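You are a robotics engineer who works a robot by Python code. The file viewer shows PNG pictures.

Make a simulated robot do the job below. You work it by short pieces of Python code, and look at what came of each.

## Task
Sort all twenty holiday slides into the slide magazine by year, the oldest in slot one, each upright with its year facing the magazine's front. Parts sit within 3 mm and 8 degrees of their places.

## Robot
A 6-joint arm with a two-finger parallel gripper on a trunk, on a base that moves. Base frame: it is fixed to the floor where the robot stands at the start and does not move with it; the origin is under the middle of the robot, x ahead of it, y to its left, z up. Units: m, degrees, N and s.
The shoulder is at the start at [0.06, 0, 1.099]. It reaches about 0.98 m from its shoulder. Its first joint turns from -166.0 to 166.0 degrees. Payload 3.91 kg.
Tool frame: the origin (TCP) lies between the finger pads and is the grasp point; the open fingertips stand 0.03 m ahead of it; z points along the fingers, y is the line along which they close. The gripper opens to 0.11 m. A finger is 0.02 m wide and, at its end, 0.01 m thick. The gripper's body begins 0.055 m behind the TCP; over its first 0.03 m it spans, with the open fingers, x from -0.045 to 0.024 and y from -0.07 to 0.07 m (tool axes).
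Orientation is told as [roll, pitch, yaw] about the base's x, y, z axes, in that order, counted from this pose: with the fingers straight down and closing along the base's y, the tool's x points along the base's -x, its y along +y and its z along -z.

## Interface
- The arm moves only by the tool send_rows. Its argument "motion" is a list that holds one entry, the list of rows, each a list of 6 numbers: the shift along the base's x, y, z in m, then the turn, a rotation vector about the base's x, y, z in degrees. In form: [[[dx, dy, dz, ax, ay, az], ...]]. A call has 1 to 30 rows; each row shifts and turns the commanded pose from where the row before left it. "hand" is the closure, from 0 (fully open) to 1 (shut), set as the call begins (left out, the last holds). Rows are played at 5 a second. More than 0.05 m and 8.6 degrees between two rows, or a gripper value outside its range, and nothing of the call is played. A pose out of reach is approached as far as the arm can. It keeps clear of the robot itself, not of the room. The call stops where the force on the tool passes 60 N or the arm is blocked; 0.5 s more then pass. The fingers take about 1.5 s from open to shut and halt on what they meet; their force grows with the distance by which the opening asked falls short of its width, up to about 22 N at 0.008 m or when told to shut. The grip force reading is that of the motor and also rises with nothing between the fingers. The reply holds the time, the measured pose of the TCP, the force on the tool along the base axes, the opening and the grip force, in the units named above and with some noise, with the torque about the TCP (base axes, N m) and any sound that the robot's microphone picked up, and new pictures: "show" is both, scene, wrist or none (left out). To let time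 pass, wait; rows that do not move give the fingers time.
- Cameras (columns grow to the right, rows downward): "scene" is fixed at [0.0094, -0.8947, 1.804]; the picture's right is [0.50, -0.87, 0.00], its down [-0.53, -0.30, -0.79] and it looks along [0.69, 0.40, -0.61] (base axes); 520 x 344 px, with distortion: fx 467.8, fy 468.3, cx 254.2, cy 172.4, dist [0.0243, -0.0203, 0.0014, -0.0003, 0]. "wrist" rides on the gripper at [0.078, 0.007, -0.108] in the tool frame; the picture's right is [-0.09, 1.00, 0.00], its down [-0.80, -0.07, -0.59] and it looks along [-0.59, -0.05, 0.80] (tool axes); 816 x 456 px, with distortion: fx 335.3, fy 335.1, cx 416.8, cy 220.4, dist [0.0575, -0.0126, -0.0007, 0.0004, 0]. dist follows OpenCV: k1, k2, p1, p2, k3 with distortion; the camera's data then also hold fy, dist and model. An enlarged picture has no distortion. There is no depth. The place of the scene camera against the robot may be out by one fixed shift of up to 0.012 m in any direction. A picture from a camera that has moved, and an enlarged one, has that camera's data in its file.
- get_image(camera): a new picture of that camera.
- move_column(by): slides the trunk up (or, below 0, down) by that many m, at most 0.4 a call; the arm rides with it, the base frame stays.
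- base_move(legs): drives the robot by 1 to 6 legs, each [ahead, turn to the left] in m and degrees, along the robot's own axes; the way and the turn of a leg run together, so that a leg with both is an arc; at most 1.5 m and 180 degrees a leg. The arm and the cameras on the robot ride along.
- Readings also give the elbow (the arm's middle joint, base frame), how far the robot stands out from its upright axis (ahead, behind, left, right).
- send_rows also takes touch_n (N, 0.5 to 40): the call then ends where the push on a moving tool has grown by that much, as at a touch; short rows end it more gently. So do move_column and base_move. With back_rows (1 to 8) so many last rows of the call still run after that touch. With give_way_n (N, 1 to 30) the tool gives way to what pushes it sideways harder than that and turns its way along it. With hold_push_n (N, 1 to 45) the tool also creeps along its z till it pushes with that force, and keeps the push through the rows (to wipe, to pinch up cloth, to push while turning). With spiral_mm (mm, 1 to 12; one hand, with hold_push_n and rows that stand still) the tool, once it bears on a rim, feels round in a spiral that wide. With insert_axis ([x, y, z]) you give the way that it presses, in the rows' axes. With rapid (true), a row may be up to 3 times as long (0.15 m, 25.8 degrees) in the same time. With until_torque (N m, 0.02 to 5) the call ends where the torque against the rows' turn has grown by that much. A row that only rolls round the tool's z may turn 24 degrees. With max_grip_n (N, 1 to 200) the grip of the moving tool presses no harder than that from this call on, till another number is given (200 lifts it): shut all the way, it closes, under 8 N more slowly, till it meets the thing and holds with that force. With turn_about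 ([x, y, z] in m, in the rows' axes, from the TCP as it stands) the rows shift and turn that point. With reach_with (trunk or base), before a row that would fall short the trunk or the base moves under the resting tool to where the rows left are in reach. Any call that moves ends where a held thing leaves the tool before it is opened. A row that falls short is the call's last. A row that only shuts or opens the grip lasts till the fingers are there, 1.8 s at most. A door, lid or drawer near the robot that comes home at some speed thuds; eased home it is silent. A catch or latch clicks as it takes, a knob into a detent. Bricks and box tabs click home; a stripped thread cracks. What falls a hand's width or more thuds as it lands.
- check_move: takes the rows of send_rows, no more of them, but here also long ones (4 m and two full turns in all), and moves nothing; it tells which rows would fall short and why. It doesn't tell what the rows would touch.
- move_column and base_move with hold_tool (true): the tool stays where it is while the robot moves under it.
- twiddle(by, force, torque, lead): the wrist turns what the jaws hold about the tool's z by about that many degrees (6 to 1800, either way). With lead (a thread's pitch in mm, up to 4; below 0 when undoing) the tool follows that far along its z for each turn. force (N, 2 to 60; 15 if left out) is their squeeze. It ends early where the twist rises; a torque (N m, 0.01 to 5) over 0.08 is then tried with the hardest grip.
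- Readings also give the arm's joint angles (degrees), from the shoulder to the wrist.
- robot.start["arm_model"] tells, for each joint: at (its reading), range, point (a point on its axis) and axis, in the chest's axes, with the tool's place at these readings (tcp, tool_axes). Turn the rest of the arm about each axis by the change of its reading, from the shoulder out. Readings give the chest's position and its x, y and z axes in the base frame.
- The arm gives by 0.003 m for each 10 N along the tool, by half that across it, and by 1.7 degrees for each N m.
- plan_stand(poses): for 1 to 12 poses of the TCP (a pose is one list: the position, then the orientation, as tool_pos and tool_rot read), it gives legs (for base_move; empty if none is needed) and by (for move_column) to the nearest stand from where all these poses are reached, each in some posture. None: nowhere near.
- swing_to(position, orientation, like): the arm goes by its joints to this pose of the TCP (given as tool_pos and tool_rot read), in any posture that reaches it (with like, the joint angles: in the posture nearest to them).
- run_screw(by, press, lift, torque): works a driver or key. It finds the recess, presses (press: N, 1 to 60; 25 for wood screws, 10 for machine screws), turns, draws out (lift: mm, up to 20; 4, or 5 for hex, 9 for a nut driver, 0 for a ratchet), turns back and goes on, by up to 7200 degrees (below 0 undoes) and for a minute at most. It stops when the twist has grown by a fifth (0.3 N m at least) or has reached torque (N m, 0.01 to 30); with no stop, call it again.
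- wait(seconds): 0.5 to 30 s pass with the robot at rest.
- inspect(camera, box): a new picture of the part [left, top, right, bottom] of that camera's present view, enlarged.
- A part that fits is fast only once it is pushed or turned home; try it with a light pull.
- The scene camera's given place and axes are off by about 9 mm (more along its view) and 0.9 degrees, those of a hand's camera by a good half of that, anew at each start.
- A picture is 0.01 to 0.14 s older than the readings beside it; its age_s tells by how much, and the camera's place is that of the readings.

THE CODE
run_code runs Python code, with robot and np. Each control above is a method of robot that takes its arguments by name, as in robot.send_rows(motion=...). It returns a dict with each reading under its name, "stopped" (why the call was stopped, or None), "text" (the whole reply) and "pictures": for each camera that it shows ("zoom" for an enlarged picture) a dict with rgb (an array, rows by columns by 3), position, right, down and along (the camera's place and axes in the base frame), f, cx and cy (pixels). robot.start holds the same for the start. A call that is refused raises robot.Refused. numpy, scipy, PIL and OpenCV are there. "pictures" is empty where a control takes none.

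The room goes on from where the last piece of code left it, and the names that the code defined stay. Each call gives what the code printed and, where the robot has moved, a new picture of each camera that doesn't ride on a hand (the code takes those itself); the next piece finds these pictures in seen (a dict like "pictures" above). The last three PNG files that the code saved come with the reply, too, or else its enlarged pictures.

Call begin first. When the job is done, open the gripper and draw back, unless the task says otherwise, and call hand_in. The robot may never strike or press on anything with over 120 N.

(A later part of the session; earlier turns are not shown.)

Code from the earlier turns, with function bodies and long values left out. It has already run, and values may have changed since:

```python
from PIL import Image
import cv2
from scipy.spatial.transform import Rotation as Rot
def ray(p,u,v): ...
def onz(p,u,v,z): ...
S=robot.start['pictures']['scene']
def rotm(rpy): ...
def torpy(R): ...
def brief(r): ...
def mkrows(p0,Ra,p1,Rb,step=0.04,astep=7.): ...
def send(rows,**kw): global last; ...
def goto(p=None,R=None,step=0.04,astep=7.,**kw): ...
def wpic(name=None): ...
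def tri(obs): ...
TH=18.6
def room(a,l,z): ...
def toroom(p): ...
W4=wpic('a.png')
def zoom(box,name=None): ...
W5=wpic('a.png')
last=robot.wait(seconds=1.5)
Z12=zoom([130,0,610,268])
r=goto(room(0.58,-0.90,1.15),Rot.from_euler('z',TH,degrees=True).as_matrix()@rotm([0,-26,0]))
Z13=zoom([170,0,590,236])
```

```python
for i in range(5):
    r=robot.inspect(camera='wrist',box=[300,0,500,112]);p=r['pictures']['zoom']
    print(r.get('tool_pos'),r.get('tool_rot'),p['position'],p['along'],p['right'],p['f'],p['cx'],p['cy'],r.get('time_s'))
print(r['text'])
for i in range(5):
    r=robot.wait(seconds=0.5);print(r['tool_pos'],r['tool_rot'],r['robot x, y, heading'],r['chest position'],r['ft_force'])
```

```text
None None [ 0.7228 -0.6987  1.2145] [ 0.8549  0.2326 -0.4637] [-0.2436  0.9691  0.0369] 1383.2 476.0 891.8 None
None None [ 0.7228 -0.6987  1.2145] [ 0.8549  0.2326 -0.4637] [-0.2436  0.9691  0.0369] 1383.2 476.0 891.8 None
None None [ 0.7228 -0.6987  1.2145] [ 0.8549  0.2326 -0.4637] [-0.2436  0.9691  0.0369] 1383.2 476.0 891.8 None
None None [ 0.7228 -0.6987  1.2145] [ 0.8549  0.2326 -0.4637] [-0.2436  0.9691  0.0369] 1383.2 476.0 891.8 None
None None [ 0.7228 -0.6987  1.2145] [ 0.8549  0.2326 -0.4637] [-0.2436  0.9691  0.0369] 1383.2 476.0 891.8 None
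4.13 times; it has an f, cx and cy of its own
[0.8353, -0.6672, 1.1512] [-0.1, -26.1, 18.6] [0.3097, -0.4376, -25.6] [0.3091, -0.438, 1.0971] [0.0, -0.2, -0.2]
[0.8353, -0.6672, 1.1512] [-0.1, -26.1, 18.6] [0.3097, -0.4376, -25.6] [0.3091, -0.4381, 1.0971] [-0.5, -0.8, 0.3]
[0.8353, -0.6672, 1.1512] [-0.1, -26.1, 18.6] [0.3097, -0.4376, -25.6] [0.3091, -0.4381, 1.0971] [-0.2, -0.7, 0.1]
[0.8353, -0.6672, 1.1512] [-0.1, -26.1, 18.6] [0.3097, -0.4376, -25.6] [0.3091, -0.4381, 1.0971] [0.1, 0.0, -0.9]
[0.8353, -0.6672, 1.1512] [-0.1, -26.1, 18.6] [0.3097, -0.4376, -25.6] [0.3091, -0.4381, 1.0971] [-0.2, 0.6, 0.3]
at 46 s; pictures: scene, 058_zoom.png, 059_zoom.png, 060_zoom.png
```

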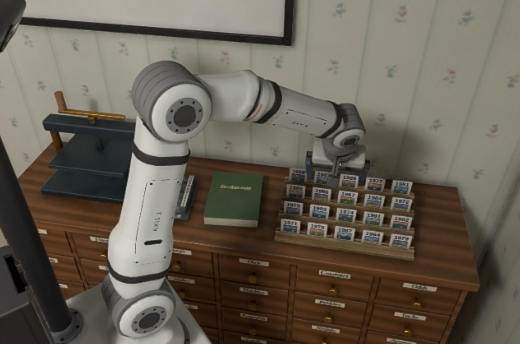

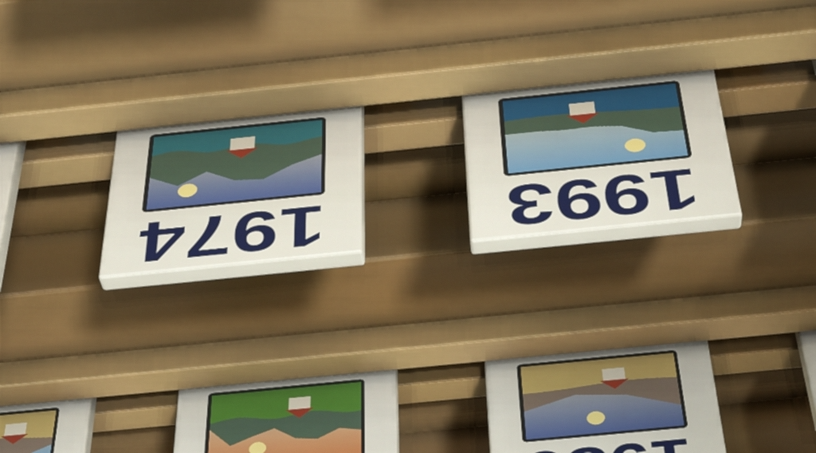

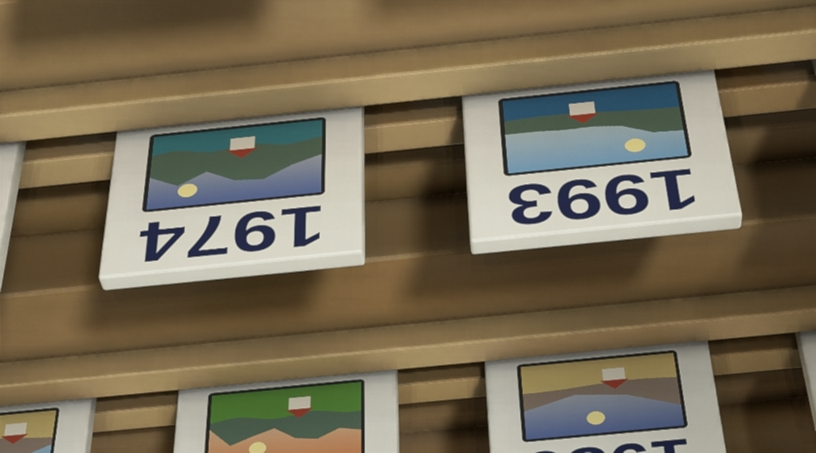

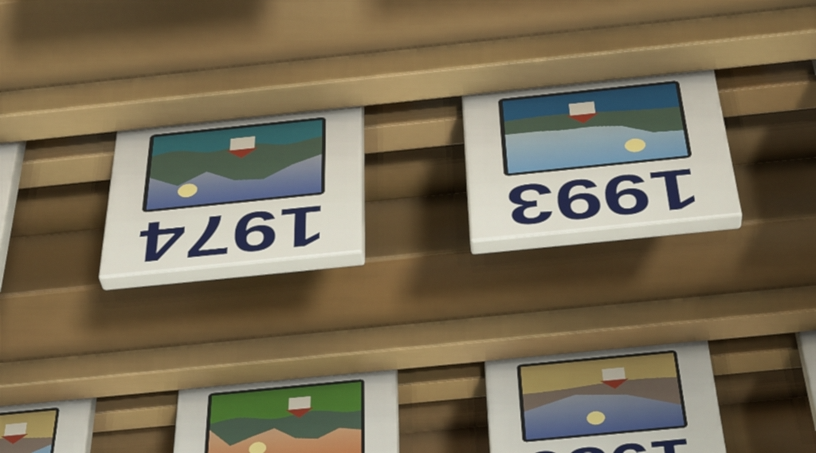

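```python
def Rz(a): return Rot.from_euler('z',a,degrees=True).as_matrix()
def camR(p): 
    M=np.c_[p['right'],p['down'],p['along']];U,_,Vt=np.linalg.svd(M);return U@Vt
def proj0(p,X):
    q=(np.atleast_2d(X)-p['position'])@camR(p)
    return np.c_[p['cx']+p['f']*q[:,0]/q[:,2],p['cy']+p['f']*q[:,1]/q[:,2]]
def autozoom(X,margin=12,name=None):
    w=wpic();uv=proj0(w,X)
    lo=uv.min(0)-margin;hi=uv.max(0)+margin
    c=(lo+hi)/2;wd=max(hi[0]-lo[0],(hi[1]-lo[1])*816/456,136);h=wd*456/816
    l=np.clip(c[0]-wd/2,0,816-wd);t=np.clip(c[1]-h/2,0,max(0,456-h))
    z=zoom([int(l),int(t),int(min(816,l+wd)),int(min(456,t+h))],name)
    z['tool_pos']=np.array(last['tool_pos']);z['tool_rot']=np.array(last['tool_rot'])
    return z
MC=np.array([0.7797,-0.2246,0.948]);MH=25.1
def mag(u,v,w=0,c=None,h=None):
    c=MC if c is None else c;h=MH if h is None else h
    return c+Rz(h)@np.array([u,v,w])
magbox=np.array([mag(u,v) for u in(-0.07,0.07) for v in (-0.041,0.041)])
r=goto(room(0.62,-0.62,1.18),rotm([0,0,TH]))
views=[]
def lean(ax_a,ax_l): # body leans toward -a by ax_a, toward -l by ax_l
    return Rz(TH)@Rot.from_rotvec([ax_l,-ax_a,0],degrees=True).as_matrix()@Rz(-TH)
for yaw,la,ll,d,off in [(25,0,0,0.17,-0.04),(25,18,0,0.13,-0.02),(25,0,22,0.13,0),(70,0,10,0.13,-0.01),(115,0,0,0.13,-0.01),(115,0,20,0.11,0),(115,22,0,0.11,0),(115,-12,5,0.11,0),(160,0,8,0.13,-0.01),(185,10,15,0.13,-0.01),(115,0,0,0.09,0),(115,0,0,0.2,-0.02)]:
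    R=lean(la,ll)@rotm([0,0,yaw])
    p=MC-R[:,2]*d+room(0,off,0)
    r=goto(p,R);last=robot.wait(seconds=0.5)
    print(yaw,la,ll,toroom(last['tool_pos']),last['ft_force'],r['stopped'],last['joint angles'])
    if r['stopped']:break
    views.append(autozoom(magbox))
def sheet(ims,name,cols=3,scale=0.5):
    ims=[cv2.resize(i,(int(816*scale),int(456*scale)),interpolation=cv2.INTER_AREA) for i in ims]
    while len(ims)%cols: ims.append(ims[0]*0)
    Image.fromarray(np.vstack([np.hstack(ims[i:i+cols]) for i in range(0,len(ims),cols)])).save(name)
sheet([v['rgb'] for v in views],'a.png')
```

```text
25 0 0 [ 0.6667 -0.4976  1.1211] [0.2, -0.4, 0.4] None [-51.0, 14.1, 0.0, 105.7, 0.4, 60.2, 0.1]
25 18 0 [ 0.6277 -0.4848  1.0718] [0.6, 0.0, 0.5] None [-54.9, 6.2, 0.0, 127.0, -6.5, 29.4, 9.6]
25 0 22 [ 0.668  -0.5114  1.0697] [0.5, 0.3, -1.0] None [-40.3, 18.5, 0.0, 111.1, 27.1, 54.8, -27.1]
70 0 10 [ 0.6676 -0.4916  1.0743] [0.4, 0.0, -0.3] None [-47.5, 17.2, 0.0, 109.9, 12.2, 53.1, -55.0]
115 0 0 [ 0.6684 -0.4741  1.0762] [0.8, 0.8, 0.2] None [-54.0, 17.7, 0.0, 108.2, 0.0, 54.2, -86.4]
115 0 20 [ 0.6674 -0.4983  1.0536] [0.2, -0.3, 0.4] None [-42.4, 19.4, 0.0, 112.2, 26.3, 51.7, -115.2]
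115 22 0 [ 0.6264 -0.4624  1.049 ] [0.0, 1.6, -0.4] None [-59.0, 7.8, 0.0, 130.4, -15.2, 21.4, -68.2]
115 -12 5 [ 0.6893 -0.4707  1.0548] [-0.4, -0.6, 0.6] None [-51.3, 26.8, 0.0, 98.6, 7.0, 65.9, -92.9]
160 0 8 [ 0.6679 -0.4907  1.0761] [0.1, -0.1, -0.1] None [-48.7, 17.0, 0.0, 109.5, 10.0, 53.3, -142.9]
185 10 15 [ 0.6498 -0.498   1.0723] [0.3, 0.1, -0.2] None [-45.8, 11.6, 0.0, 119.0, 18.8, 41.8, -172.5]
115 0 0 [ 0.6661 -0.4642  1.0399] [1.7, 0.1, 0.4] None [-55.2, 20.6, 0.0, 110.5, 0.1, 49.0, -85.4]
115 0 0 [ 0.6659 -0.482   1.1469] [-0.6, 0.0, -0.9] None [-53.1, 12.9, 0.0, 102.9, 0.1, 64.3, -87.5]
at 72 s; pictures: scene, a.png
```

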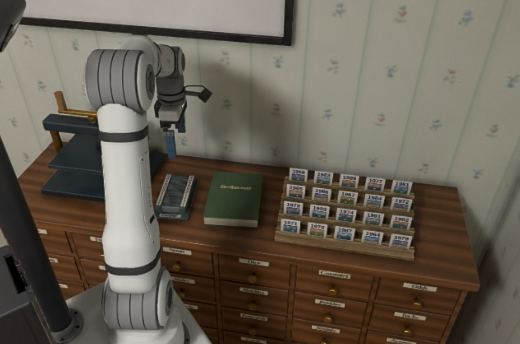

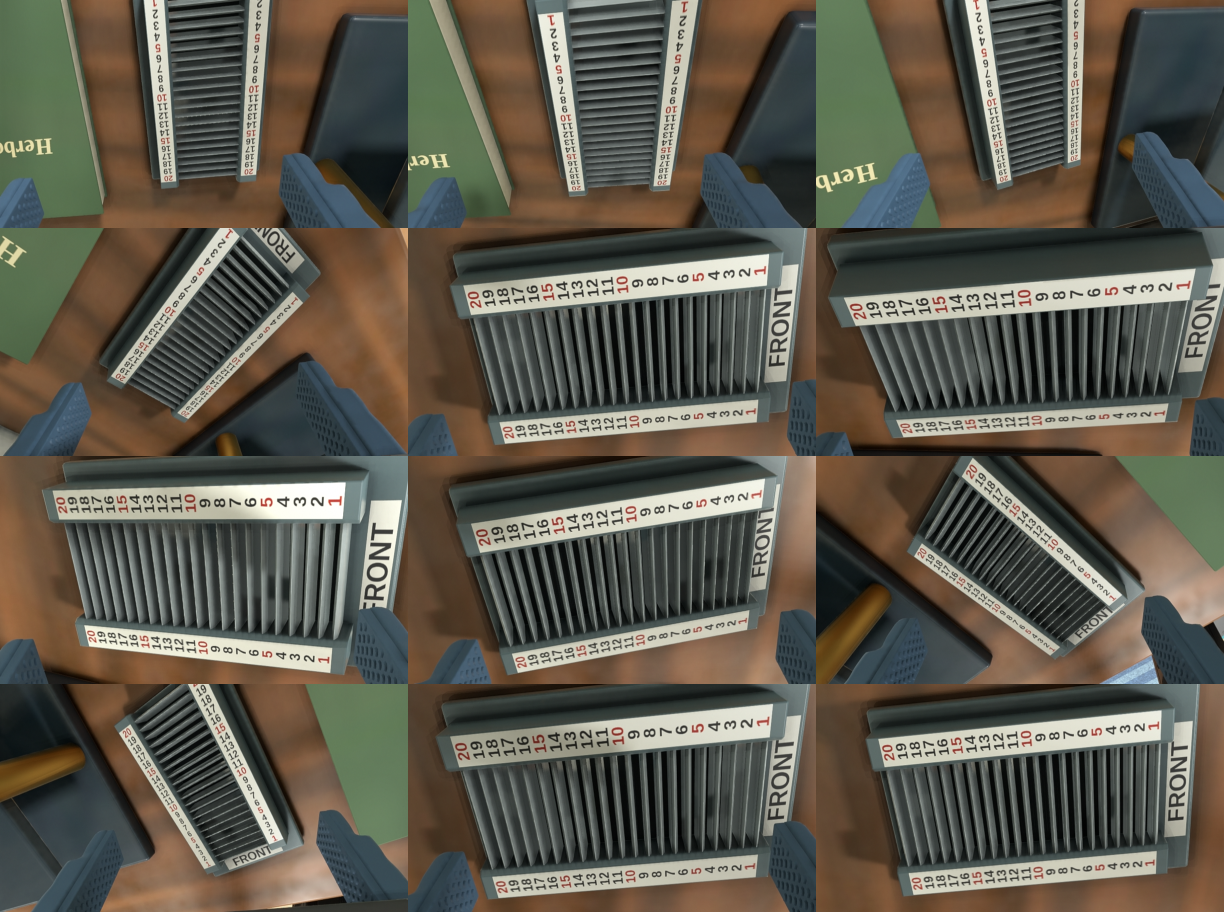

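```python
from scipy.optimize import least_squares
HE=np.zeros(6)  # correction in camera axes: rotvec, shift
def cam(p,he=None):
    he=HE if he is None else he
    Rc=camR(p);return Rc@Rot.from_rotvec(he[:3]).as_matrix(), np.array(p['position'])+Rc@he[3:6]
def proj(p,X,he=None):
    Rc,o=cam(p,he);q=(np.atleast_2d(X)-o)@Rc
    x=q[:,0]/q[:,2];y=q[:,1]/q[:,2]
    if p.get('dist') is not None:
        k1,k2,p1,p2,k3=p['dist'];r2=x*x+y*y;s=1+k1*r2+k2*r2**2
        x,y=x*s+2*p1*x*y+p2*(r2+2*x*x),y*s+p1*(r2+2*y*y)+2*p2*x*y
    return np.c_[p['cx']+p['f']*x,p['cy']+p.get('fy',p['f'])*y]
def rayc(p,u,v):
    Rc,o=cam(p);q=dict(p);q.update(position=o,right=Rc[:,0],down=Rc[:,1],along=Rc[:,2]);return ray(q,u,v)
def rect(p,o,eu,ev,ur,vr,res):
    us=np.arange(ur[0],ur[1]+1e-9,res);vs=np.arange(vr[0],vr[1]+1e-9,res)
    U,V=np.meshgrid(us,vs);X=o+U.reshape(-1,1)*eu+V.reshape(-1,1)*ev
    uv=proj(p,X).astype(np.float32).reshape(*U.shape,2)
    im=cv2.remap(p['rgb'],uv[...,0],uv[...,1],cv2.INTER_CUBIC)
    h,w=p['rgb'].shape[:2]
    ok=(uv[...,0]>1)&(uv[...,0]<w-2)&(uv[...,1]>1)&(uv[...,1]<h-2)
    return im,ok
def magrect(p,w=0,res=0.00015):
    return rect(p,mag(0,0,w),Rz(MH)[:,0],-Rz(MH)[:,1],(-0.09,0.09),(-0.054,0.054),res)
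def gray(im): return im[...,1].astype(np.float32)
def match(img,ok,tpl,cx,cy,s):
    h,w=tpl.shape;x0=int(cx-w//2-s);y0=int(cy-h//2-s)
    x0=max(x0,0);y0=max(y0,0)
    sub=img[y0:y0+h+2*s,x0:x0+w+2*s]
    m=cv2.matchTemplate(sub,tpl,cv2.TM_CCOEFF_NORMED);_,mx,_,(ix,iy)=cv2.minMaxLoc(m)
    if not(0<ix<m.shape[1]-1 and 0<iy<m.shape[0]-1):return None
    if not ok[y0+iy:y0+iy+h,x0+ix:x0+ix+w].all():return None
    dx=0.5*(m[iy,ix-1]-m[iy,ix+1])/(m[iy,ix-1]-2*mx+m[iy,ix+1]);dy=0.5*(m[iy-1,ix]-m[iy+1,ix])/(m[iy-1,ix]-2*mx+m[iy+1,ix])
    return x0+ix+dx+w//2,y0+iy+dy+h//2,mx
def calib(s):
    global HE,MC,PTS,OBS
    res=0.00015
    rs=[magrect(v) for v in views];ref=gray(rs[10][0])
    cs=[(int(round((u+0.09)/res)),int(round((v+0.054)/res))) for u in np.linspace(-0.058,0.058,7) for v in(-0.0345,0.0345)]
    OBS=[]
    for j,(cx,cy) in enumerate(cs):
        tpl=ref[cy-36:cy+37,cx-60:cx+61]
        for i,(im,ok) in enumerate(rs):
            m=match(gray(im),ok,tpl,cx,cy,s)
            if m and m[2]>0.7:
                X=mag(m[0]*res-0.09,-(m[1]*res-0.054));OBS.append((i,j,proj(views[i],X)[0]))
    P0=np.array([mag(cx*res-0.09,-(cy*res-0.054)) for cx,cy in cs])
    def f(x):
        P=x[6:].reshape(-1,3);out=[]
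        for i,v in enumerate(views):
            o=[(j,uv) for ii,j,uv in OBS if ii==i]
            if o: out.append(((proj(v,P[[j for j,_ in o]],x[:6])-np.array([uv for _,uv in o]))/v['f']*230).ravel())
        return np.concatenate(out)
    sol=least_squares(f,np.r_[HE,P0.ravel()],loss='soft_l1',f_scale=0.2,x_scale=0.001)
    HE=sol.x[:6];PTS=sol.x[6:].reshape(-1,3)
    print(len(OBS),'rms mm',np.sqrt(np.mean(sol.fun**2)),'max',abs(sol.fun).max(),'HE',np.degrees(HE[:3]),HE[3:]*1000,'z',PTS[:,2])
    MC[2]=PTS[:,2].mean()
    return sol
sol=calib(45);sol=calib(30);sol=calib(20)
J=sol.jac;print('sd',np.sqrt(np.diag(np.linalg.inv(J.T@J)))[:6]*np.sqrt(np.mean(sol.fun**2))*np.array([57.3]*3+[1000]*3))
Image.fromarray(magrect(views[10])[0]).save('a.png')
Image.fromarray(np.mean([magrect(views[i])[0] for i in(1,4,5,6,7,10,11)],0).astype(np.uint8)).save('b.png')
```

```text
160 rms mm 0.6840572022462268 max 2.113829025522641 HE [-0.0505  0.5013  0.0541] [-1.7966  2.1678 -7.2134] z [0.9541 0.9538 0.954  0.9538 0.9539 0.9538 0.9538 0.9538 0.9537 0.9537
 0.9537 0.9537 0.9536 0.9538]
161 rms mm 0.6805211412100167 max 2.1073942030133788 HE [-0.0434  0.5443 -0.0513] [-1.7779  2.158  -7.0508] z [0.9541 0.9538 0.9539 0.9538 0.9538 0.9538 0.9538 0.9538 0.9537 0.9538
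 0.9537 0.9537 0.9536 0.9538]
159 rms mm 0.6799426241851025 max 2.112299684512743 HE [-0.0547  0.455   0.1436] [-1.6757  2.267  -7.565 ] z [0.9542 0.9539 0.954  0.9538 0.9539 0.9538 0.9538 0.9537 0.9537 0.9537
 0.9535 0.9536 0.9534 0.9537]
sd [0.2338 0.4602 0.814  1.1009 1.3007 3.4123]
at 72 s; pictures: a.png, b.png
```

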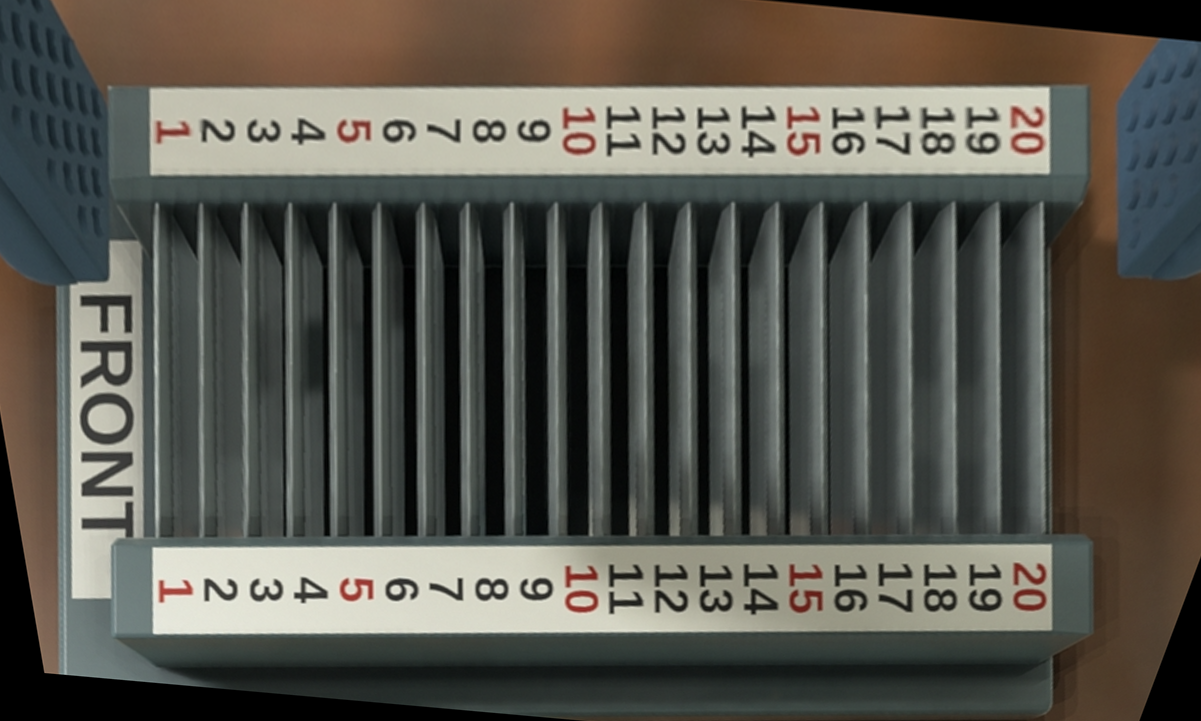

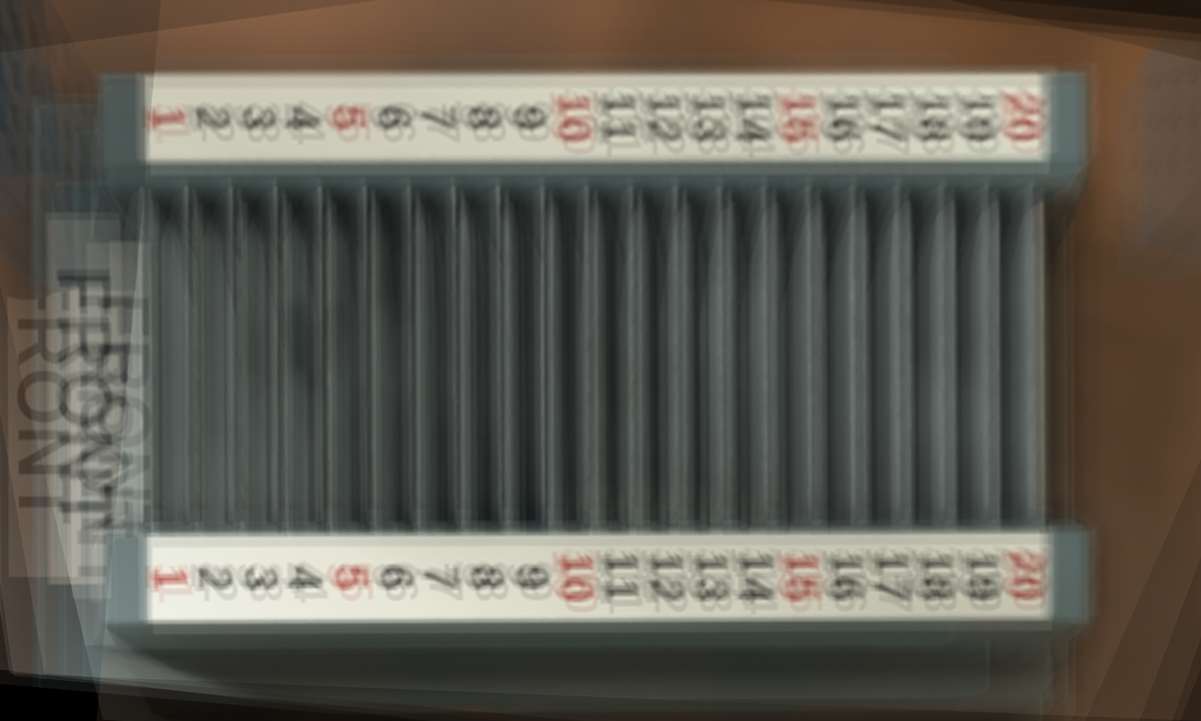

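```python
def pnp(p,P,uv):
    def f(x): return ((proj(p,P,HE+x)-uv)/p['f']*230).ravel()
    s=least_squares(f,np.zeros(6),x_scale=0.001);return s.x,np.sqrt(np.mean(s.fun**2))
for i,v in enumerate(views):
    o=[(j,uv) for ii,j,uv in OBS if ii==i]
    P=PTS[[j for j,_ in o]];uv=np.array([u for _,u in o])
    d=[]
    for X,u in zip(P,uv):
        oo,dd=rayc(v,*u);d.append(oo+dd*(X[2]-oo[2])/dd[2]-X)
    d=np.array(d)@Rz(MH)*1000
    x,e=pnp(v,P,uv)
    # nominal camera in tool frame
    Rt=rotm(v['tool_rot'])
    print(i,len(o),'shift',d.mean(0)[:2].round(2),'sd',d.std(0)[:2].round(2),'pnp',np.degrees(x[:3]).round(2),(x[3:]*1000).round(1),round(e,3),'cam in tool',(v['position']-v['tool_pos'])@Rt)
```

```text
0 12 shift [-0.3  -0.15] sd [0.19 0.1 ] pnp [ 0.53 -0.2  -0.11] [1.4 2.7 1.6] 0.02 cam in tool [ 0.0775  0.0059 -0.1079]
1 11 shift [0.86 0.89] sd [0.23 0.12] pnp [ 0.24 -0.17 -0.24] [0.2 0.4 0.4] 0.029 cam in tool [ 0.0764  0.0073 -0.1074]
2 12 shift [-0.91 -0.31] sd [0.2 0.1] pnp [ 0.47 -0.27 -0.1 ] [1.6 2.6 1.3] 0.028 cam in tool [ 0.0775  0.0055 -0.107 ]
3 13 shift [0.85 0.64] sd [0.12 0.12] pnp [0.33 0.03 0.09] [-0.2  0.6 -0.2] 0.047 cam in tool [ 0.0789  0.0055 -0.1076]
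4 14 shift [-1.26  0.54] sd [0.05 0.05] pnp [-0.04 -0.11 -0.08] [-0.7 -0.6 -0.2] 0.035 cam in tool [ 0.0775  0.0077 -0.1076]
5 14 shift [0.47 0.04] sd [0.21 0.14] pnp [-0.14  0.09  0.09] [-0.  -0.9  0.9] 0.044 cam in tool [ 0.0799  0.0066 -0.1087]
6 14 shift [-0.11  0.34] sd [0.06 0.12] pnp [-0.33 -0.16 -0.07] [ 0.6 -1.7 -0.2] 0.047 cam in tool [ 0.0777  0.0072 -0.1079]
7 14 shift [-0.68 -0.17] sd [0.04 0.05] pnp [ 0.03 -0.06 -0.02] [-0.4  0.4 -0.1] 0.038 cam in tool [ 0.0788  0.0085 -0.1073]
8 14 shift [-0.3  0.7] sd [0.14 0.05] pnp [-0.22 -0.3  -0.2 ] [ 1.8 -1.7 -0.1] 0.036 cam in tool [ 0.0778  0.0065 -0.1086]
9 13 shift [ 0.52 -0.92] sd [0.24 0.39] pnp [-0.53 -0.5  -0.27] [ 2.1 -1.3 -1.3] 0.024 cam in tool [ 0.0778  0.0095 -0.1067]
10 14 shift [ 0.73 -1.74] sd [0.06 0.1 ] pnp [-0.1  -0.08 -0.09] [1.3 1.  0.6] 0.04 cam in tool [ 0.0794  0.0059 -0.1067]
11 14 shift [ 0.06 -0.12] sd [0.08 0.07] pnp [-0.18 -0.01 -0.1 ] [ 0.3 -1.   0.2] 0.026 cam in tool [ 0.0784  0.0063 -0.1078]
at 72 s; pictures: none, as the robot has not moved
```

```python
res=0.00015
refim=gray(magrect(views[10])[0])
CS=[(int(round((u+0.09)/res)),int(round((v+0.054)/res))) for u in np.linspace(-0.058,0.058,7) for v in(-0.0345,0.0345)]
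TPL=[refim[cy-36:cy+37,cx-60:cx+61].copy() for cx,cy in CS]
def findmag(v,s=40):
    im,ok=magrect(v);g=gray(im);js=[];uv=[]
    for j,(cx,cy) in enumerate(CS):
        m=match(g,ok,TPL[j],cx,cy,s)
        if m and m[2]>0.7:
            js.append(j);uv.append(proj(v,mag(m[0]*res-0.09,-(m[1]*res-0.054)))[0])
    return js,np.array(uv)
def campnp(v):
    js,uv=findmag(v);x,e=pnp(v,PTS[js],uv);Rc,o=cam(v,HE+x);return Rc,o,e,len(js)
r=goto(mag(0,-0.005,0.085),rotm([0,0,115]));last=robot.wait(seconds=0.5)
cmd=np.zeros(3);log=[]
for d in [(0,0,0),(0,0,0),(0.002,0,0),(0.002,0,0),(-0.002,0,0),(-0.002,0,0),(0,0.002,0),(0,-0.002,0),(0,0,0.01),(0,0,-0.01),(0.01,0,0),(-0.01,0,0),(0.0002,0,0),(0.0002,0,0)]:
    send([list(d)+[0,0,0]]);r1=last;last=robot.wait(seconds=0.5);cmd=cmd+d
    v=autozoom(magbox);Rc,o,e,n=campnp(v)
    # point 0.2 m along the view ray to the fingertips, fixed in the camera frame
    q=np.array([0,-0.06,0.17])
    log.append((v,last))
    print('cmd',(cmd*1000).round(1),'tool',((np.array(last['tool_pos'])-cmd-MC)*1000).round(1),last['tool_rot'],'cam',((v['position']+camR(v)@q-cmd-MC)*1000).round(1),'pnp',((o+Rc@q-cmd-MC)*1000).round(2),last['joint angles'])
```

```text
cmd [0. 0. 0.] tool [ 2.5 -1.4 85.1] [-0.2, 0.0, 115.0] cam [ 12.8 -26.4  21.1] pnp [ 12.5  -28.64  28.49] [-55.1, 20.8, 0.0, 110.3, 0.1, 48.6, -85.6]
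cmd [0. 0. 0.] tool [ 2.5 -1.4 85.1] [-0.2, 0.0, 114.9] cam [ 12.8 -26.4  21. ] pnp [ 12.47 -28.65  28.46] [-55.1, 20.8, 0.0, 110.3, 0.1, 48.6, -85.6]
cmd [2. 0. 0.] tool [ 3.6 -2.2 84.5] [-0.2, 0.0, 115.0] cam [ 12.2 -26.7  21. ] pnp [ 13.57 -29.25  28.92] [-54.8, 21.0, 0.0, 109.9, 0.1, 48.9, -85.8]
cmd [4. 0. 0.] tool [ 2.6 -3.5 84.9] [-0.2, 0.0, 114.9] cam [ 12.7 -27.   21.5] pnp [ 12.98 -29.56  28.69] [-54.7, 21.2, 0.0, 109.7, 0.1, 48.9, -85.9]
cmd [2. 0. 0.] tool [ 2.7 -2.9 85.6] [-0.2, 0.0, 115.0] cam [ 12.8 -26.1  21.5] pnp [ 12.89 -29.65  28.55] [-54.8, 20.9, 0.0, 110.1, 0.1, 48.8, -85.8]
cmd [0. 0. 0.] tool [ 4.2 -3.9 84.9] [-0.2, 0.0, 114.9] cam [ 13.7 -27.2  22. ] pnp [ 14.08 -30.11  28.36] [-54.8, 20.9, 0.0, 110.2, 0.1, 48.7, -85.8]
cmd [0. 2. 0.] tool [ 3.8 -3.8 86. ] [-0.2, 0.0, 115.0] cam [ 12.4 -29.3  20.1] pnp [ 13.18 -30.38  28.17] [-55.1, 20.9, 0.0, 110.2, 0.1, 48.6, -85.6]
cmd [0. 0. 0.] tool [ 2.8 -4.  84.6] [-0.2, 0.0, 114.9] cam [ 11.5 -27.7  19.6] pnp [ 12.73 -30.43  27.8 ] [-54.9, 20.8, 0.0, 110.5, 0.1, 48.5, -85.8]
cmd [ 0.  0. 10.] tool [ 2.4 -3.3 83.6] [-0.2, 0.0, 114.9] cam [ 11.7 -29.1  19.8] pnp [ 13.   -30.33  27.48] [-54.9, 20.0, 0.0, 109.9, 0.1, 49.9, -85.8]
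cmd [0. 0. 0.] tool [ 3.8 -3.3 83.5] [-0.2, 0.0, 114.9] cam [ 13.1 -27.3  19.7] pnp [ 13.08 -30.25  27.31] [-54.9, 20.8, 0.0, 110.5, 0.1, 48.5, -85.8]
cmd [10.  0.  0.] tool [ 2.6 -4.  84.6] [-0.2, 0.0, 115.0] cam [ 12.  -27.9  19.2] pnp [ 12.95 -30.35  27.26] [-54.3, 21.9, 0.0, 108.8, 0.1, 49.1, -86.4]
cmd [0. 0. 0.] tool [ 2.2 -5.6 84.1] [-0.2, 0.0, 114.9] cam [ 12.4 -29.1  19. ] pnp [ 13.2  -31.74  26.86] [-54.7, 20.8, 0.0, 110.6, 0.1, 48.3, -85.9]
cmd [0.2 0.  0. ] tool [ 3.1 -4.5 83.2] [-0.2, 0.0, 114.9] cam [ 12.3 -29.1  19.8] pnp [ 13.05 -31.69  27.73] [-54.7, 20.7, 0.0, 110.6, 0.1, 48.5, -85.9]
cmd [0.4 0.  0. ] tool [ 2.9 -4.5 83.1] [-0.2, 0.0, 114.9] cam [ 12.1 -29.1  19.8] pnp [ 12.84 -31.71  27.7 ] [-54.7, 20.7, 0.0, 110.6, 0.1, 48.5, -85.9]
at 87 s; pictures: scene, 166_zoom.png, 170_zoom.png, 174_zoom.png
```

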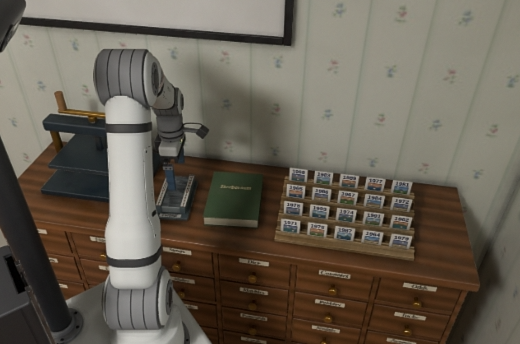

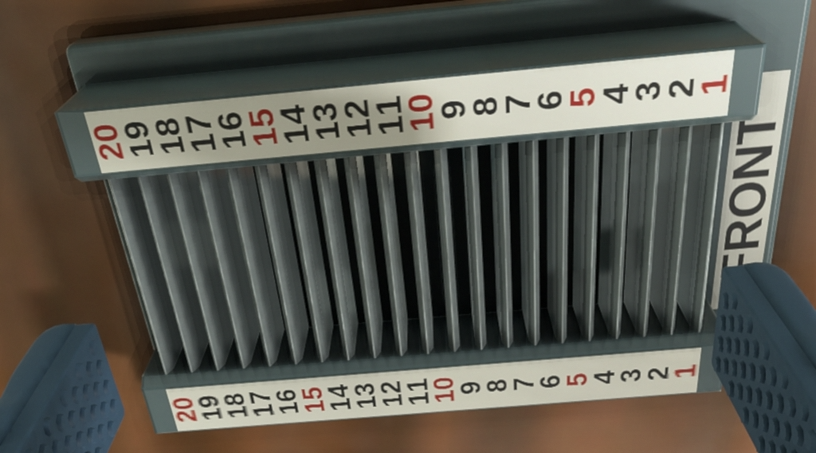

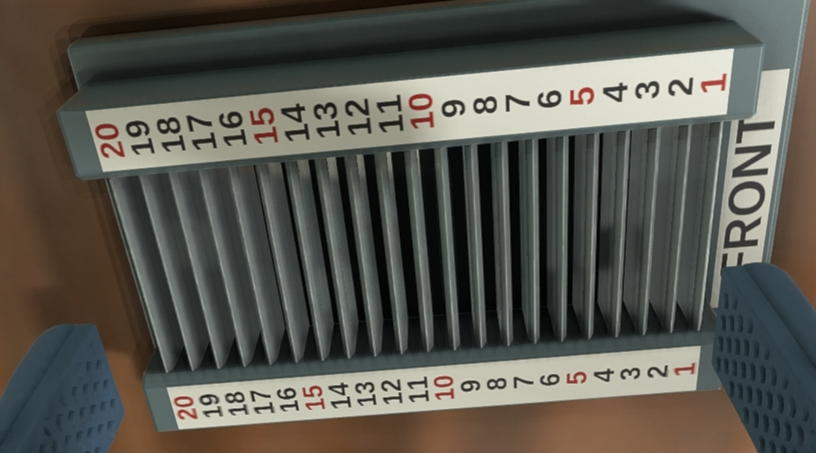

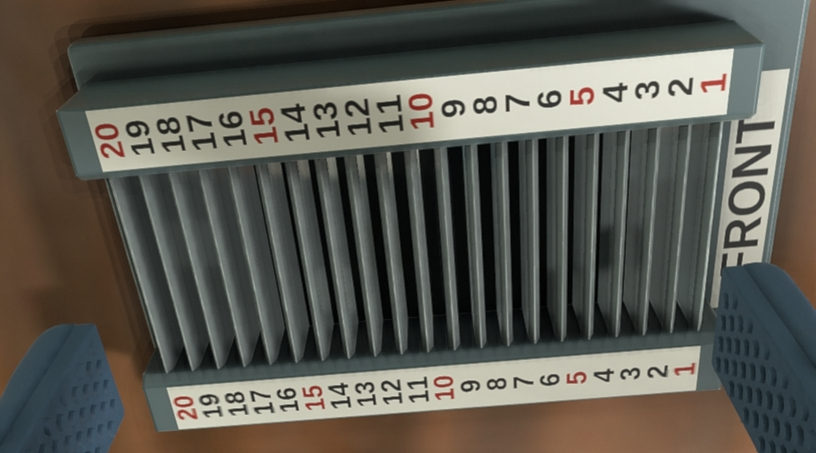

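```python
for v,l in log:
    v['tool_pos']=np.array(l['tool_pos']);v['tool_rot']=np.array(l['tool_rot'])
allv=views+[log[i][0] for i in (0,2,3,4,5,6,7,8,9,10,11,12)]
RCT=Rot.from_matrix([rotm(v['tool_rot']).T@camR(v) for v in allv]);print('rot spread',np.degrees((RCT*RCT.mean().inv()).as_rotvec()).std(0))
RCT=RCT.mean().as_matrix()
PCT=np.array([(v['position']-v['tool_pos'])@rotm(v['tool_rot']) for v in allv]);print(PCT.mean(0),PCT.std(0));PCT=PCT.mean(0)
def fuse(v):
    if 'raw' not in v:
        v['raw']=np.array(v['position']);Rt=camR(v)@RCT.T
        v['position']=(v['raw']+v['tool_pos']+Rt@PCT)/2
    return v
for v in allv:fuse(v)
obs=[findmag(v) for v in allv]
n=len(allv)
def f(x):
    P=x[6:48].reshape(-1,3);D=x[48:].reshape(-1,6);out=[]
    for v,(js,uv),d in zip(allv,obs,D):
        out.append(((proj(v,P[js],x[:6]+d)-uv)/v['f']*230).ravel()/0.04)
    return np.concatenate(out+[(D[:,3:]/0.0004).ravel(),(D[:,:3]/np.radians(0.03)).ravel(),x[3:6]/0.004])
sol=least_squares(f,np.r_[HE,PTS.ravel(),np.zeros(6*n)],loss='soft_l1',f_scale=2,x_scale=0.001)
x=sol.x;D=x[48:].reshape(-1,6)
print('HE',np.degrees(x[:3]),x[3:6]*1000,'cost',2*sol.cost,len(sol.fun))
J=sol.jac;print('sd',np.sqrt(np.diag(np.linalg.inv(J.T@J)))[:9]*np.array([57.3]*3+[1000]*6))
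print(np.c_[np.degrees(D[:,:3]),D[:,3:]*1000].round(2))
print((x[6:48].reshape(-1,3)-MC)@Rz(MH)*1000)
```

```text
rot spread [0.0543 0.0766 0.1179]
[ 0.0785  0.0067 -0.1078] [0.0009 0.001  0.0008]
HE [-0.0225 -0.2455  0.4741] [ 1.0531  3.3934 -8.328 ] cost 187.80398965566977 803
sd [0.0261 0.0523 0.0793 0.2103 0.425  0.8458 0.2798 0.2226 0.6141]
[[ 0.02 -0.01  0.08  0.26 -0.09  0.2 ]
 [ 0.01  0.01 -0.15 -0.31 -0.46  0.37]
 [-0.04  0.01 -0.01  0.26 -0.03  0.83]
 [ 0.06 -0.01  0.04 -0.28 -0.77 -0.9 ]
 [ 0.02 -0.02  0.01 -0.67  0.15 -0.04]
 [-0.02  0.05 -0.05  0.   -0.67  0.27]
 [-0.02 -0.01 -0.03 -0.06 -0.22  0.18]
 [ 0.02  0.    0.03  0.24  0.08 -0.25]
 [ 0.02 -0.01 -0.03 -0.06  0.05 -0.06]
 [-0.04  0.01 -0.04  0.19  0.54 -0.5 ]
 [ 0.   -0.    0.01  0.23  0.72  0.65]
 [-0.01  0.03 -0.02  0.31  0.13  0.03]
 [-0.01  0.05 -0.07  0.44 -0.02  0.01]
 [-0.01 -0.02 -0.02 -0.2   0.15 -0.81]
 [ 0.01  0.03 -0.03 -0.11  0.22  0.06]
 [ 0.03  0.02 -0.01  0.34 -0.63  0.07]
 [-0.    0.01  0.01  0.18 -0.25  0.4 ]
 [-0.02 -0.01  0.01 -0.02  0.35  0.7 ]
 [ 0.02 -0.03  0.01 -0.19  0.08 -0.25]
 [-0.03 -0.04  0.08 -0.64  0.36 -0.19]
 [-0.02 -0.01  0.04  0.77  0.04 -0.32]
 [ 0.   -0.   -0.04 -0.35 -0.07 -0.03]
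 [ 0.01 -0.01  0.07 -0.54 -0.07  0.1 ]
 [-0.   -0.    0.09  0.12  0.22 -0.85]]
[[-58.665   37.3569   0.7851]
 [-59.5025 -31.8067   0.8714]
 [-39.2863  37.1944   0.801 ]
 [-40.1199 -32.0059   0.8632]
 [-19.8845  37.042    0.7837]
 [-20.7154 -32.2024   0.849 ]
 [ -0.4537  36.8717   0.7994]
 [ -1.2817 -32.4124   0.8427]
 [ 18.9946  36.7233   0.7786]
 [ 18.1716 -32.6102   0.8338]
 [ 38.472   36.5642   0.7782]
 [ 37.6644 -32.7979   0.8077]
 [ 57.986   36.42     0.758 ]
 [ 57.1741 -33.0054   0.8023]]
at 87 s; pictures: none, as the robot has not moved
```

```python
HE=x[:6].copy();PTS=x[6:48].reshape(-1,3).copy()
def setpose(v,Rc,o):
    # store so that cam(v) gives Rc,o
    Rn=Rc@Rot.from_rotvec(HE[:3]).as_matrix().T
    q=dict(v);q.update(right=Rn[:,0],down=Rn[:,1],along=Rn[:,2],position=o-Rn@HE[3:6]);return q
av=[setpose(v,*cam(v,HE+d)) for v,d in zip(allv,D)]
dv=(PTS[12]+PTS[13]-PTS[0]-PTS[1]);print('heading',np.degrees(np.arctan2(dv[1],dv[0])))
MC=PTS.mean(0);print(MC)
ims=[magrect(av[i],0,0.0001) for i in (4,5,6,7,10,11,12)]
avg=np.mean([i[0] for i in ims],0).astype(np.uint8)
g=avg[...,1].astype(float)
def edge(prof,i0,w=25):
    d=np.abs(np.gradient(prof));s=d[i0-w:i0+w+1];k=s.argmax()+i0-w
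    ww=d[k-3:k+4];return (ww*np.arange(k-3,k+4)).sum()/ww.sum()
for col in (270,900,1540):
    pr=g[:,col-20:col+20].mean(1);print(col,[round(54-edge(pr,i,14)*0.1,2) for i in (128,260,820,952)])
for row in (142,247,835,940):
    pr=g[row-4:row+4].mean(0);print(row,[round(edge(pr,i,20)*0.1-90,2) for i in (222,1578)])
Image.fromarray(avg).save('a.png')
v=av[10];im=v['rgb'].copy()
def toolpose(v):
    Rt=camR(v)@RCT.T;return Rt,np.array(v['position'])-Rt@PCT
def draw(v,X,im,col=(255,0,0),close=False):
    uv=proj(v,X);cv2.polylines(im,[np.round(uv*16).astype(np.int32)],close,col,1,cv2.LINE_AA,4)
w=wpic();z=zoom([260,110,600,300]);im=z['rgb'].copy();Rt,pt=toolpose(z)
for s in(-1,1):
    draw(z,np.array([[0.01,s*.055,-0.02],[0.01,s*.055,0.03],[-0.01,s*.055,0.03],[-0.01,s*.055,-0.02]])@Rt.T+pt,im)
    draw(z,np.array([[0.01,s*.055,0.03],[0.01,s*.065,0.03]])@Rt.T+pt,im)
Image.fromarray(im).save('b.png')
```

```text
heading 24.575580001024
[ 0.778  -0.2229  0.9546]
270 [np.float64(41.53), np.float64(28.42), np.float64(-27.47), np.float64(-40.55)]
900 [np.float64(41.1), np.float64(27.99), np.float64(-27.9), np.float64(-40.97)]
1540 [np.float64(40.7), np.float64(27.52), np.float64(-28.33), np.float64(-41.4)]
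142 [np.float64(-67.33), np.float64(68.27)]
247 [np.float64(-67.4), np.float64(68.19)]
835 [np.float64(-67.79), np.float64(67.79)]
940 [np.float64(-67.87), np.float64(67.72)]
at 87 s; pictures: a.png, b.png
```

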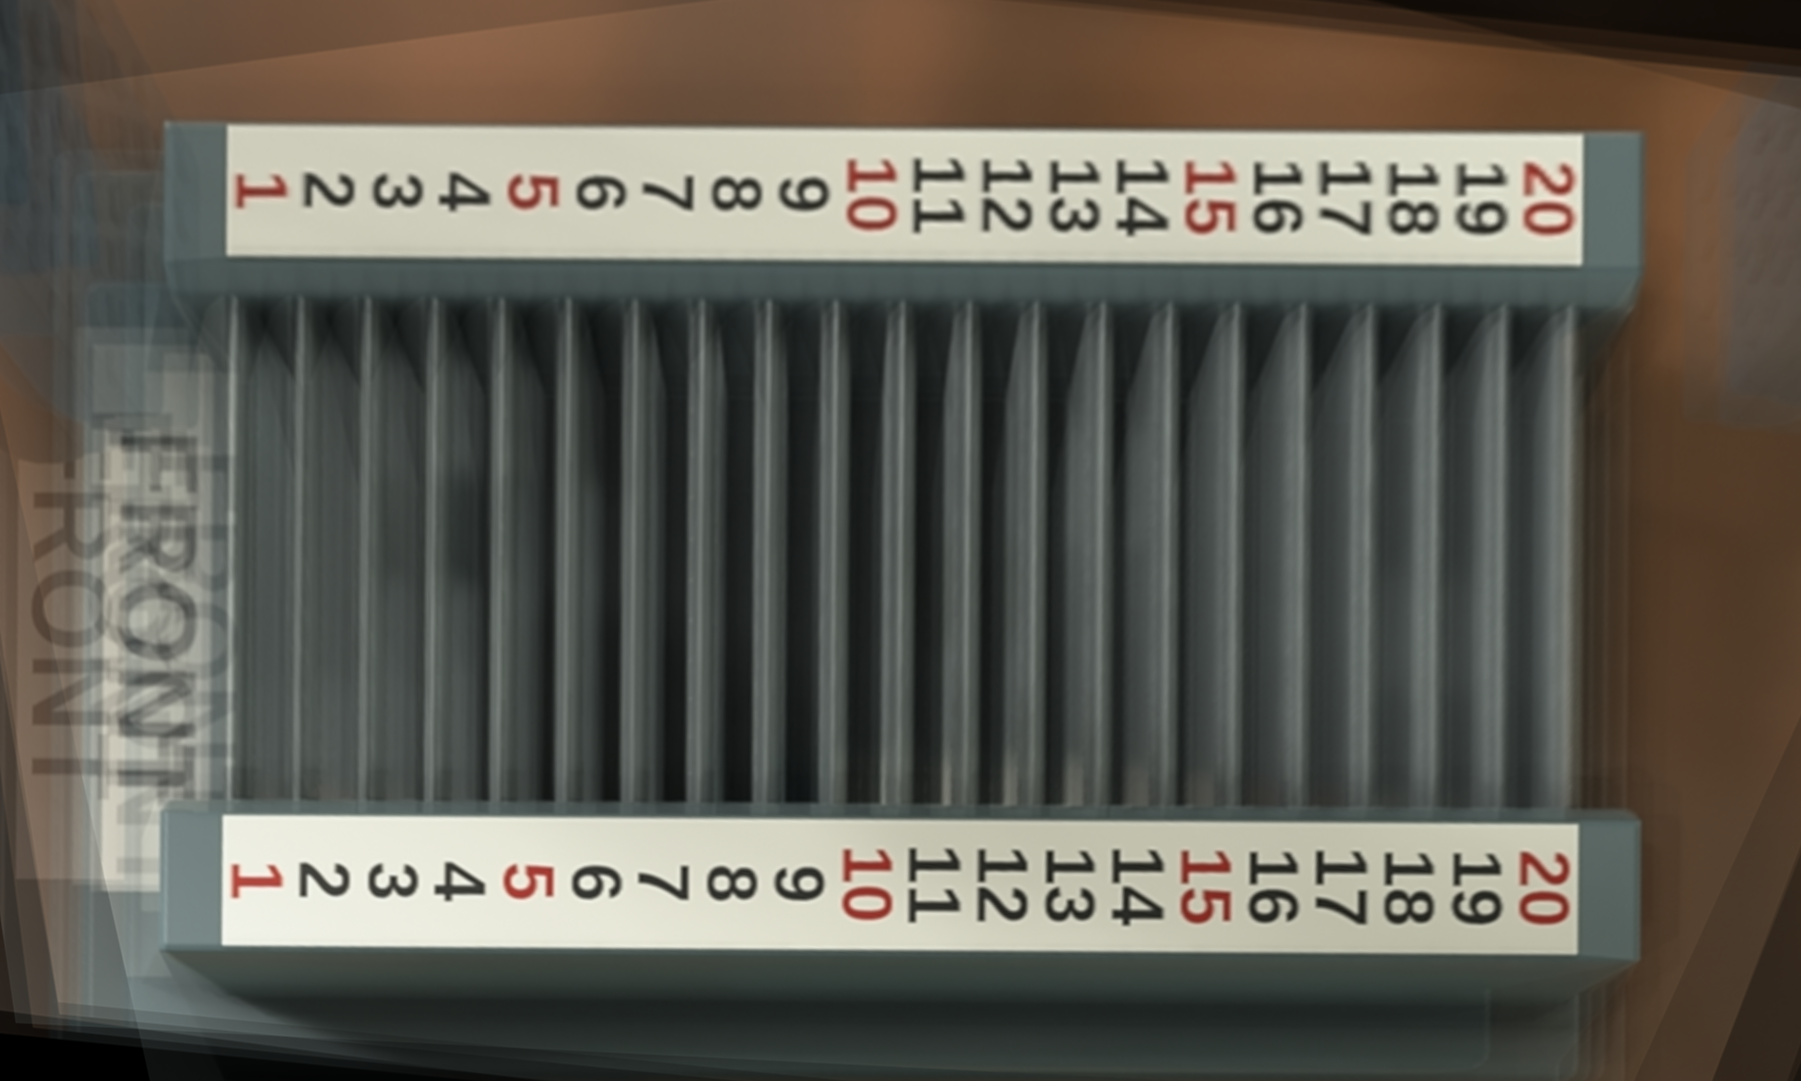

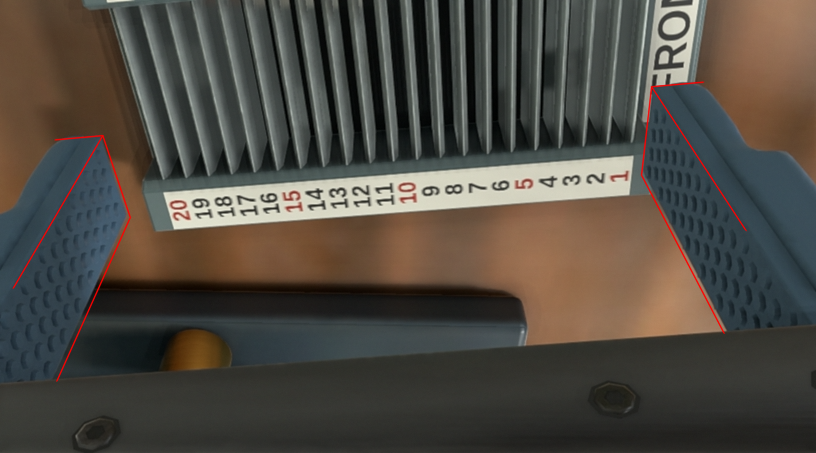

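```python
MC=mag(0.0002,0.00008,0);MH=25.1-0.385
ims=[magrect(av[i]) for i in (4,5,6,7,10,11,12)]
refim=gray(np.mean([i[0] for i in ims],0))
TPL=[refim[cy-36:cy+37,cx-60:cx+61].copy() for cx,cy in CS]
PM=np.array([[cx*res-0.09,-(cy*res-0.054),0] for cx,cy in CS])
eu,ev,ez=Rz(MH).T
out=[]
for i in (5,10,4):
    im,ok=rect(av[i],mag(0,0.0262,0),eu,-ez,(-0.08,0.08),(-0.005,0.04),0.0001)
    im=(255*(im/255.)**0.55).astype(np.uint8)
    for k in range(0,41,5): im[50+k*10,:30]=(255,0,0); im[min(50+k*10,449),790:810]=(255,0,0)
    out.append(im) if True else None
```

```text
at 87 s; pictures: none, as the robot has not moved
```

```python
out=[]
for i in (5,10,6):
    im,ok=rect(av[i],mag(0,0.0262,0),eu,-ez,(-0.08,0.08),(-0.005,0.0405),0.0001)
    im=(255*(im/255.)**0.55).astype(np.uint8)
    for k in range(0,41,5): im[50+k*10,:30]=(255,0,0); im[50+k*10,790:810]=(255,0,0)
    out.append(im)
Image.fromarray(np.vstack(out)).save('a.png')
print(MC,MH)
```

```text
[ 0.7782 -0.2228  0.9546] 24.715
at 87 s; pictures: a.png
```

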